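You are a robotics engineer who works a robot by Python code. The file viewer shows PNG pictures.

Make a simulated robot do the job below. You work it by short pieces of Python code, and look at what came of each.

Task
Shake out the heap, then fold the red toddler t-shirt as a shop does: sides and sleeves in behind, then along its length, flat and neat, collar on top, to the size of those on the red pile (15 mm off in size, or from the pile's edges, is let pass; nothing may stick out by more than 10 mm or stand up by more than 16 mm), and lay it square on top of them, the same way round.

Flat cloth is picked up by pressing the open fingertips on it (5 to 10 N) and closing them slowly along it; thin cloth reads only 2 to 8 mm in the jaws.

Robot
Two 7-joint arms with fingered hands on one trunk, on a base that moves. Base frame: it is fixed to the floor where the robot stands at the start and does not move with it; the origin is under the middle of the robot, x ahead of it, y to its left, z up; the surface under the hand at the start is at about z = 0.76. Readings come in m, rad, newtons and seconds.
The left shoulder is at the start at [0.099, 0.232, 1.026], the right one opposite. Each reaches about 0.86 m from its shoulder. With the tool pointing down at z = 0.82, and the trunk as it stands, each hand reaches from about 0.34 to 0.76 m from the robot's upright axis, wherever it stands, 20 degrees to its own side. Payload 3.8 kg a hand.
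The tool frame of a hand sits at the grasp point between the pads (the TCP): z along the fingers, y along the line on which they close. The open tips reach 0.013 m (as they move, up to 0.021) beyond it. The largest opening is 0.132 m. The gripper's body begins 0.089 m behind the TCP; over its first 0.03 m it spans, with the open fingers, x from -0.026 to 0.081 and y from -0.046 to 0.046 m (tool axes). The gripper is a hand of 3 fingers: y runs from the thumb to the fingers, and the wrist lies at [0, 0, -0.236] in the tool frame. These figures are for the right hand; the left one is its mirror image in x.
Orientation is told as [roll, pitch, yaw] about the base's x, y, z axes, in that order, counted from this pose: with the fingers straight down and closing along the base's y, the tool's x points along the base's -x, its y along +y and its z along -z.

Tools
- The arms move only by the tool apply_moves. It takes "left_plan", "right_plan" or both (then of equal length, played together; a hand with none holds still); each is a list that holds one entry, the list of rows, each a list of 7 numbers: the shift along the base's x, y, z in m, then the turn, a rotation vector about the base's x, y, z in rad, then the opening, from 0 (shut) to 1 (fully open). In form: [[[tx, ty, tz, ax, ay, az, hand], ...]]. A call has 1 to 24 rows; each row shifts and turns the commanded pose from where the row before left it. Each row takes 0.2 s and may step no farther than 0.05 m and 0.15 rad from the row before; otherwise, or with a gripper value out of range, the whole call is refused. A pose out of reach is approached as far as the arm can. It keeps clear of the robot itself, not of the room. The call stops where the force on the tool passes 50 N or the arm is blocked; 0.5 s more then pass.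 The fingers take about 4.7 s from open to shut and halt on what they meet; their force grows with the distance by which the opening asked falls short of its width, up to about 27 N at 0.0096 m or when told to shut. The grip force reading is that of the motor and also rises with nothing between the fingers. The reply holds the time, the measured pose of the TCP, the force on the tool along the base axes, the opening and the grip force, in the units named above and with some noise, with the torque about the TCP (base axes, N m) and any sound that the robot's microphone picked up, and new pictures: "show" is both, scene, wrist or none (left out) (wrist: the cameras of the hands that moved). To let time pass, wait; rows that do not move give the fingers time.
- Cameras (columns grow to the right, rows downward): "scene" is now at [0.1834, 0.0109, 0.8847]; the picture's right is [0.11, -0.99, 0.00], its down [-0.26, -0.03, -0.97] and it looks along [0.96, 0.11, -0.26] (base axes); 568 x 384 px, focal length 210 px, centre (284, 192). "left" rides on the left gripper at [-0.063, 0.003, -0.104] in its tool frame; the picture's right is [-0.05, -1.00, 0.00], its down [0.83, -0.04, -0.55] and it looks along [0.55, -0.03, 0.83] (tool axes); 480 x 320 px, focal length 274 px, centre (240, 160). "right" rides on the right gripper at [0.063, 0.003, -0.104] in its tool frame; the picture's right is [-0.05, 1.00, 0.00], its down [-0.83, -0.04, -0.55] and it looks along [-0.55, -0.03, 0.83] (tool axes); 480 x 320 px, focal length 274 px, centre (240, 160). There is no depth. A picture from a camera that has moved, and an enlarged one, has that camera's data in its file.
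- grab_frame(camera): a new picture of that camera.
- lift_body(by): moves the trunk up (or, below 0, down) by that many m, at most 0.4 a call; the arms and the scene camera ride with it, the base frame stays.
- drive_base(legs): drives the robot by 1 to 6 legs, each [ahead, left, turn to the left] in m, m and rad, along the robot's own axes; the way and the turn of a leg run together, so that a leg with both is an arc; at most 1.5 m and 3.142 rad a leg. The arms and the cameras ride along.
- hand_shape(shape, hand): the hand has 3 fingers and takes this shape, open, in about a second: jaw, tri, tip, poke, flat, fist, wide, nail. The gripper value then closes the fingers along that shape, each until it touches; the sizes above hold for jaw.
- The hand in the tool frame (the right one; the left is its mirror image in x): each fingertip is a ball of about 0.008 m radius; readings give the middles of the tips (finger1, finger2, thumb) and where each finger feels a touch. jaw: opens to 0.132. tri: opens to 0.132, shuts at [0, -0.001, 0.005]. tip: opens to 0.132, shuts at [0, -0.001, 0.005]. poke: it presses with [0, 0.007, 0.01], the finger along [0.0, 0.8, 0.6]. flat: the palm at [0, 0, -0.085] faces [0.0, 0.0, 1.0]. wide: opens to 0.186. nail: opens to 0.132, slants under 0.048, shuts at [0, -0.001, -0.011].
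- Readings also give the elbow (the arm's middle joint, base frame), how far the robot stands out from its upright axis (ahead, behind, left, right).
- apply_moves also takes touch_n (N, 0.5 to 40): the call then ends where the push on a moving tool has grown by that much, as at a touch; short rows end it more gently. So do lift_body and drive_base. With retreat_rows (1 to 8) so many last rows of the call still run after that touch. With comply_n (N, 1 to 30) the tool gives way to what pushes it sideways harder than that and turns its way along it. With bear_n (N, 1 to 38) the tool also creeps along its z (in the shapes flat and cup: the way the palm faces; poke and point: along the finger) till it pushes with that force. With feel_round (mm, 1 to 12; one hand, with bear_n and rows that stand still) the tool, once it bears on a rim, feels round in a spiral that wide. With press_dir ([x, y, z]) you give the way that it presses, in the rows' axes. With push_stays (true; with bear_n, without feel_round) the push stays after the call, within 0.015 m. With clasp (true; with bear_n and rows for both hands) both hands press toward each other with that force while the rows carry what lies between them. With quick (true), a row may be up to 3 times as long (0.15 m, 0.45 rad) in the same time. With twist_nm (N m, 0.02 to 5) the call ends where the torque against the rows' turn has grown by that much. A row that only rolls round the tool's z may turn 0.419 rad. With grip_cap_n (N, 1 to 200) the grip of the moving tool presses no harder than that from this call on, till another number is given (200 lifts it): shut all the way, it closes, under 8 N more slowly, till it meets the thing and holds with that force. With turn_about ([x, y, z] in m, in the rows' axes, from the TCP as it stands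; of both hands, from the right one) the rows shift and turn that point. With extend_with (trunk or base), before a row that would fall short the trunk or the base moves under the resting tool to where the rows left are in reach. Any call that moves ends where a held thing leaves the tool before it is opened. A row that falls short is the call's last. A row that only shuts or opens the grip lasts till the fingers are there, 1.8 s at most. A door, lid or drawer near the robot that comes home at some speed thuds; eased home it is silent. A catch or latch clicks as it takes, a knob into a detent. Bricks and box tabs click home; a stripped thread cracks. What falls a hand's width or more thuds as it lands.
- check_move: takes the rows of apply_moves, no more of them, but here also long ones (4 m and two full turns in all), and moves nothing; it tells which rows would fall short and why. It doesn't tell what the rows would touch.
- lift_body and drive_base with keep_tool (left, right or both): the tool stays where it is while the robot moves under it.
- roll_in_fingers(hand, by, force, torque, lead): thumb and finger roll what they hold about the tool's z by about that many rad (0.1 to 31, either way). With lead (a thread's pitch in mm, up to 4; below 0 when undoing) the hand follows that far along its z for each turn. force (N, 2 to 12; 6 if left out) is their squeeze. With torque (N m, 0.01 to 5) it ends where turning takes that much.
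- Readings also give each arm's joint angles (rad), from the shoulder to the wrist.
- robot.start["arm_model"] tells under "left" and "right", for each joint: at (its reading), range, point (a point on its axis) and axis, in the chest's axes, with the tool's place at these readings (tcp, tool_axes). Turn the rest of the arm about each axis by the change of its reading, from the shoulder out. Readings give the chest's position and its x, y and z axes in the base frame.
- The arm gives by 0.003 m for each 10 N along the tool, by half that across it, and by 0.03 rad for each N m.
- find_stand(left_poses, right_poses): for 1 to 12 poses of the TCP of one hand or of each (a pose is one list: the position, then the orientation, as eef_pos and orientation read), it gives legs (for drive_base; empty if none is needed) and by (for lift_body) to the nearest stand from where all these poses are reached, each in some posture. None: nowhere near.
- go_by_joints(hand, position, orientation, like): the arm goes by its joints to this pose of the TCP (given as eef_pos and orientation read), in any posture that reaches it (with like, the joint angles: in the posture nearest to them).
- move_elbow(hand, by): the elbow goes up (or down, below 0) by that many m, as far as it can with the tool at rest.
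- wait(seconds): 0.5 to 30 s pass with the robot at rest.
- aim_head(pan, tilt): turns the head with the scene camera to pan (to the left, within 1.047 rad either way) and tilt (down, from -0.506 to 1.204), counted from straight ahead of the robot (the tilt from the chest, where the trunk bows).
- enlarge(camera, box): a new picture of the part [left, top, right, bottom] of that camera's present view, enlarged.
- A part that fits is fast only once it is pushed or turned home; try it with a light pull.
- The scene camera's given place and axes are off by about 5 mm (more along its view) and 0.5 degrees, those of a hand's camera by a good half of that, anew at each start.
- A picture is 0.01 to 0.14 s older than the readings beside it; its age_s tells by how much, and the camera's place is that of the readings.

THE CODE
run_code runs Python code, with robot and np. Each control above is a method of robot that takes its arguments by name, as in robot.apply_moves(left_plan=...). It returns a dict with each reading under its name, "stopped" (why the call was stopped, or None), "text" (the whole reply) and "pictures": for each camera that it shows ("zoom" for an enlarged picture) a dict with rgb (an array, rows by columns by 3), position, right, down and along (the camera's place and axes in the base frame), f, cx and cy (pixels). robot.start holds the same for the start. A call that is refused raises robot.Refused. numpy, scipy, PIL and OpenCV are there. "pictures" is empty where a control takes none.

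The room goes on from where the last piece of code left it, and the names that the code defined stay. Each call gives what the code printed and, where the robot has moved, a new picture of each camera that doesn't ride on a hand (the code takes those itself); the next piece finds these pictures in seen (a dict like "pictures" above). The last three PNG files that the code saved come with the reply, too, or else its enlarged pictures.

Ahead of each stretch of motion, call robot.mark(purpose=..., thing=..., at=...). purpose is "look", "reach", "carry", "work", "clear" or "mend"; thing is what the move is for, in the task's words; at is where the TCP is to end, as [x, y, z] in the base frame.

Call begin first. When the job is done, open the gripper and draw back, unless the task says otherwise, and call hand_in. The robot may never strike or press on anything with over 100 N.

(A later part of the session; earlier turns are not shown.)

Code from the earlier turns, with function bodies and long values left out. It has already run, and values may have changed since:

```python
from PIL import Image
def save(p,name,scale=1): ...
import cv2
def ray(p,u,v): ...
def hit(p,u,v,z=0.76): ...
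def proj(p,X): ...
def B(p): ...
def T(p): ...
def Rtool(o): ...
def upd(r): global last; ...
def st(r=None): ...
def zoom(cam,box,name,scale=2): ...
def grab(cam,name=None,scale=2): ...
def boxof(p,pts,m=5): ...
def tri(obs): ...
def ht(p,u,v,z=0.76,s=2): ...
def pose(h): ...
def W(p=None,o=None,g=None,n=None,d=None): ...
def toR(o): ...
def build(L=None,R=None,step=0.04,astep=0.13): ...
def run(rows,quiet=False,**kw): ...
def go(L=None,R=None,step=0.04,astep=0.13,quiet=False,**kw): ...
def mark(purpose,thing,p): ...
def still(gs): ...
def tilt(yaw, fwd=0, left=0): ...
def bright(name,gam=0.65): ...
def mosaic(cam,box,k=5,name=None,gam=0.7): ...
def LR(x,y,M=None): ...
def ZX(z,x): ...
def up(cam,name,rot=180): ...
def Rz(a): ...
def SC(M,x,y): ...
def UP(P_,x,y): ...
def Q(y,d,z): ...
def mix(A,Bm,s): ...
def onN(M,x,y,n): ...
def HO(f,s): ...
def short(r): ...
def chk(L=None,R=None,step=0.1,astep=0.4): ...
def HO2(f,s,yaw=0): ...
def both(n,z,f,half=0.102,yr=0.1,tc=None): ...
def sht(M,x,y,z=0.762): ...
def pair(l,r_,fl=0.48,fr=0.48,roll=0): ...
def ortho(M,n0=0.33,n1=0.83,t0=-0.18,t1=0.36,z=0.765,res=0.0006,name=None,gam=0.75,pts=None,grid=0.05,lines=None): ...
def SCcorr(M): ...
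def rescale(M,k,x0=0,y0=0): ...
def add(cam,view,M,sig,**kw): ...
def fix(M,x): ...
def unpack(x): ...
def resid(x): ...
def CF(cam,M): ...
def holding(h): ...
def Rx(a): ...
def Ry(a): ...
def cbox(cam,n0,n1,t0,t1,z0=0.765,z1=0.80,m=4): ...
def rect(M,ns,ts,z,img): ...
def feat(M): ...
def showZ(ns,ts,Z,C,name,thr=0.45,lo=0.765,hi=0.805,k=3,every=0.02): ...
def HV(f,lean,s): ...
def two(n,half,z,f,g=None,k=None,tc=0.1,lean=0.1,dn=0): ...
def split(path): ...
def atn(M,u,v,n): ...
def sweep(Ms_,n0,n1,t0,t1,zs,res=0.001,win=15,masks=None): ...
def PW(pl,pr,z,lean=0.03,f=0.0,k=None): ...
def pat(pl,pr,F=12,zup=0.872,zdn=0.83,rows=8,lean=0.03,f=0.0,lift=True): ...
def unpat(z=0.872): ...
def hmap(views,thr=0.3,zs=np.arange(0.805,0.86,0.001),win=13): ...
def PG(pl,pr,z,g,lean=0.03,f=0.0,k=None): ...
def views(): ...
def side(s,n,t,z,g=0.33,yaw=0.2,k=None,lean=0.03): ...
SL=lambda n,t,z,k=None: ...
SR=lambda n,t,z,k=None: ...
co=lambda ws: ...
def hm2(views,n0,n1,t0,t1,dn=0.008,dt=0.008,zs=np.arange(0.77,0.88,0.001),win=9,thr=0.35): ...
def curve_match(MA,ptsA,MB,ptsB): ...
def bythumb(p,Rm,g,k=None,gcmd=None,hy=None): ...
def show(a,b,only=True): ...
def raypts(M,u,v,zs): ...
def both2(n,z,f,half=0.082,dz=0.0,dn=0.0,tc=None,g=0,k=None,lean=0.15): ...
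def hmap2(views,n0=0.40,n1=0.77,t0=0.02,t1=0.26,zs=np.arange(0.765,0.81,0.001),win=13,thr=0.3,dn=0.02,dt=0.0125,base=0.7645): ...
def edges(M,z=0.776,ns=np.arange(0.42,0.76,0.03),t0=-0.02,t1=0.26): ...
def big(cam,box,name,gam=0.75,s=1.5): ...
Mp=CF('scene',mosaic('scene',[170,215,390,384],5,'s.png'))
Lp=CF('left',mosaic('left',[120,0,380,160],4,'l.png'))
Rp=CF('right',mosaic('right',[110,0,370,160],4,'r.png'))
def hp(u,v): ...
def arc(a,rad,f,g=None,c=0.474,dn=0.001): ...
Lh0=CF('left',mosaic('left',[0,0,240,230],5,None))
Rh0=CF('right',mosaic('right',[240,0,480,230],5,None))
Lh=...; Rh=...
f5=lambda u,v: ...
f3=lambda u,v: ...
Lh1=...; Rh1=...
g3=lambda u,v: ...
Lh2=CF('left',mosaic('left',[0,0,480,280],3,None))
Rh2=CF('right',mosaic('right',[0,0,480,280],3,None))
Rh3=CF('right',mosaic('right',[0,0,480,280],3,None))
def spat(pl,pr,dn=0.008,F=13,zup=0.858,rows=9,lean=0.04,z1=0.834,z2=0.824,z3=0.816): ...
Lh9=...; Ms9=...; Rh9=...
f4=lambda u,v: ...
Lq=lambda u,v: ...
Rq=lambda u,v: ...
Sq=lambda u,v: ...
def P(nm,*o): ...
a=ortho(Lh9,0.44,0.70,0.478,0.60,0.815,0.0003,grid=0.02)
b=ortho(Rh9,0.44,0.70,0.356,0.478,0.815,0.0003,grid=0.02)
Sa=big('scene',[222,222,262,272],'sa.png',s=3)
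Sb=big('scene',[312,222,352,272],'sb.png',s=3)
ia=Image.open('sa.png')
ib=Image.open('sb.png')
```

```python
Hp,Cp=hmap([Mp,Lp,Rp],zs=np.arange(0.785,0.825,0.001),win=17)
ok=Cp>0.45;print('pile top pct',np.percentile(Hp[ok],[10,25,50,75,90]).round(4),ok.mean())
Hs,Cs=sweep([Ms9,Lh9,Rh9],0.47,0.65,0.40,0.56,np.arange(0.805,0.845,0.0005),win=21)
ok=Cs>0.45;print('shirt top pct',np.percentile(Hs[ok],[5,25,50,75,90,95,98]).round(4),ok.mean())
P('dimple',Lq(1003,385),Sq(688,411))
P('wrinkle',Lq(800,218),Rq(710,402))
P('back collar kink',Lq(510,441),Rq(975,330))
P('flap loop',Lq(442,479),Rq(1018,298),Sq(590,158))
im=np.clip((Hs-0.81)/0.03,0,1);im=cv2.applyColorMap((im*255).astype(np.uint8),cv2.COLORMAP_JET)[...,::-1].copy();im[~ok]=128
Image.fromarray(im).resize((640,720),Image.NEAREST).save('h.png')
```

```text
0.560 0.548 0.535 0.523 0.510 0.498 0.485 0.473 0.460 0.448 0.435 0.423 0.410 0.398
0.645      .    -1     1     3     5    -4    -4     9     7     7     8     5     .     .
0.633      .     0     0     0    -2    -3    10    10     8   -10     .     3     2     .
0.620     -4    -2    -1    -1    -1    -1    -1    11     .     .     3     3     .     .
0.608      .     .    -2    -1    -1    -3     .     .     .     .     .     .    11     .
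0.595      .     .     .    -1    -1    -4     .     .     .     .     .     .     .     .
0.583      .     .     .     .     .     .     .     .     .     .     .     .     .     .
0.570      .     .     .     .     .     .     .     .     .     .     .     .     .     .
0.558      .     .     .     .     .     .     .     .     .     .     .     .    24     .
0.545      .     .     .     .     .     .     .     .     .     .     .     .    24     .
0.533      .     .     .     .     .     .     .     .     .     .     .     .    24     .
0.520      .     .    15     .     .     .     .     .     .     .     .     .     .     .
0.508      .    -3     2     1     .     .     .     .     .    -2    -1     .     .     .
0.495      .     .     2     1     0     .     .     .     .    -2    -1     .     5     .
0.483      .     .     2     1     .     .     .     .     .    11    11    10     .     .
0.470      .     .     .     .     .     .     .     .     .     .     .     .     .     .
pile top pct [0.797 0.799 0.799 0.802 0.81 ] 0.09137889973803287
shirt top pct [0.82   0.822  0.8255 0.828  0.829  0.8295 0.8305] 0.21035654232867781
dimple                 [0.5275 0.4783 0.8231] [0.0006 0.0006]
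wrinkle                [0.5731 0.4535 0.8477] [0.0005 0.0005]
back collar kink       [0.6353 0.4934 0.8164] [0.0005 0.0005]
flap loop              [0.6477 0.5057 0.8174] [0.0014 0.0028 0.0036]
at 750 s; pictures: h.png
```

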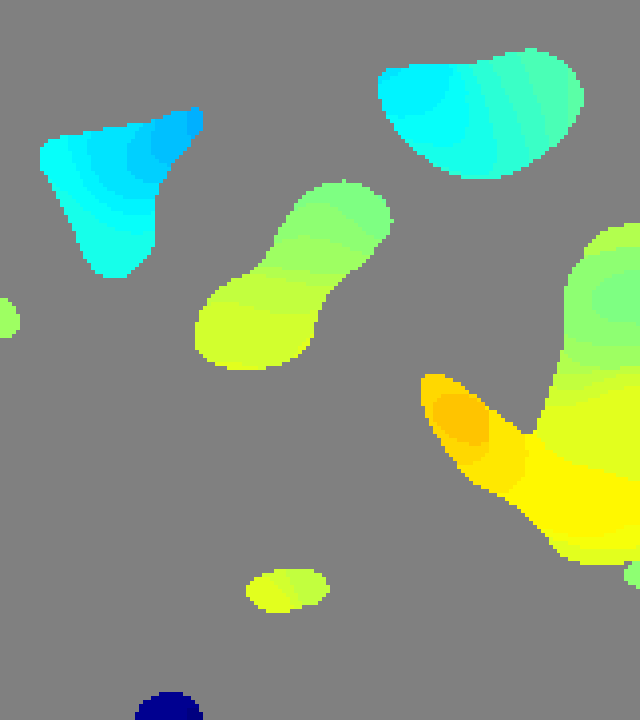

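```python
Lw,Rw=split([two(0.53,0.115,0.96,0.0,1.0,tc=0.478,lean=0.03),two(0.46,0.19,0.99,0.0,1.0,tc=0.478,lean=0.03)])
if chk(Lw,Rw):
    mark('clear','red toddler t-shirt',[0.46,0.668,0.99])
    go(Lw,Rw,step=0.03)
    Mend=CF('scene',mosaic('scene',[170,205,380,365],6,'s.png',gam=0.8))
    PL=up('left','l.png');PR=up('right','r.png')
```

```text
['every row is in reach']
  >> left joints allow a turn about the tool's z of: [4.189, -1.92] | right joints allow a turn about the tool's z of: [4.887, -1.222]
left T [0.4601 0.6682 0.9916] rpyT [0.004 0.026 1.571] F [ 0.1 -0.3  0.4] w 0.1317 gf 0.2 q [ 2.65  1.44 -2.    2.33 -1.11  1.26  1.21]
right T [0.4599 0.2877 0.9899] rpyT [-0.002 -0.026  1.569] F [ 0.8  0.9 -0.2] w 0.1317 gf 0.1 q [ 1.91  1.42 -1.11  2.33  1.93 -1.59 -1.76]
stopped None t 752.6
at 753 s; pictures: scene, s.png, l.png, r.png
```

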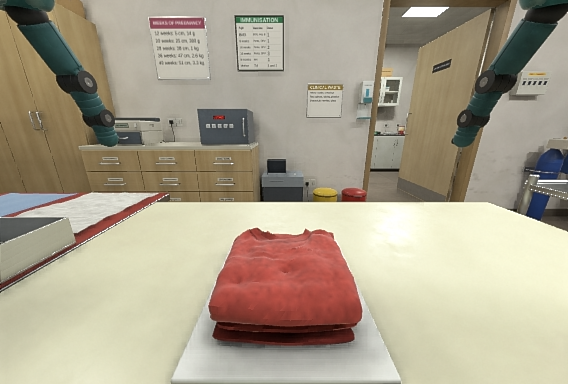

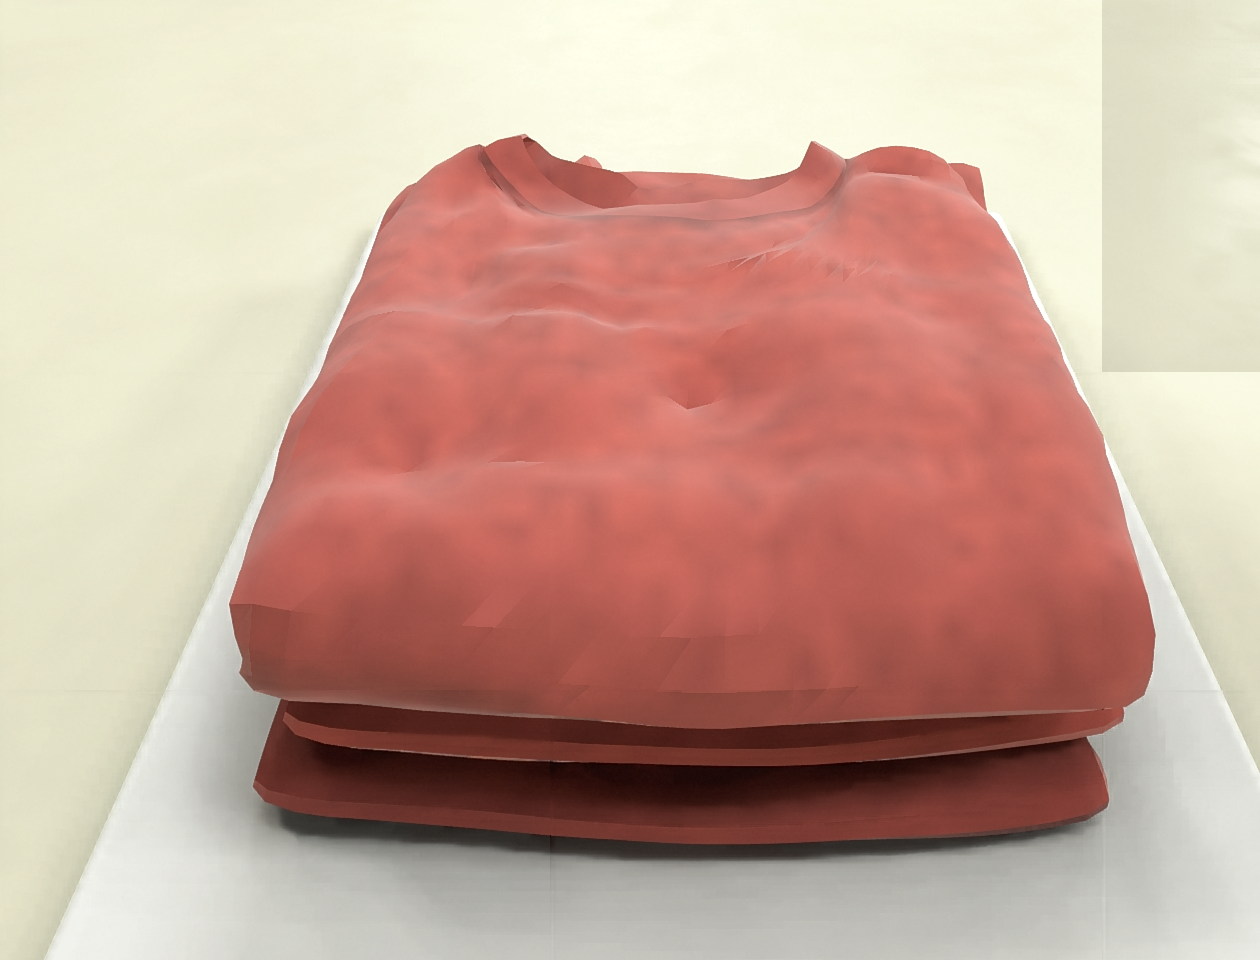

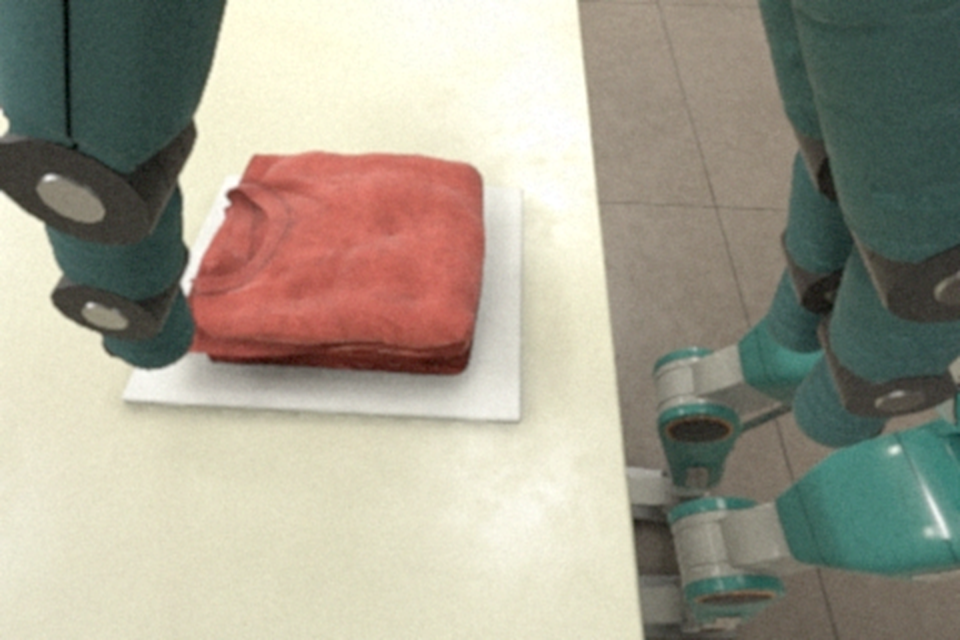

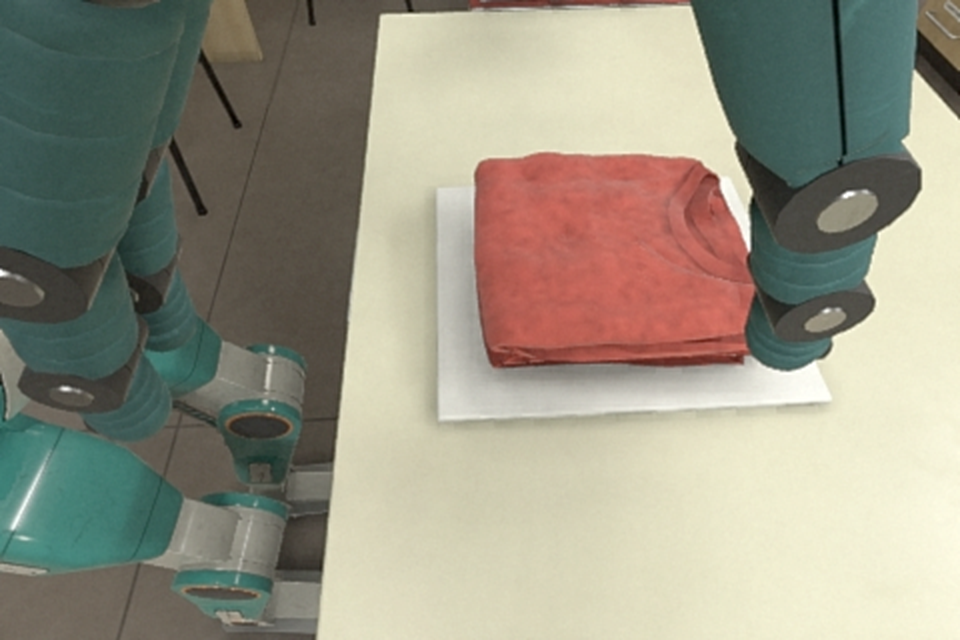

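Request:
hand_in()

```text
Handed in.
```

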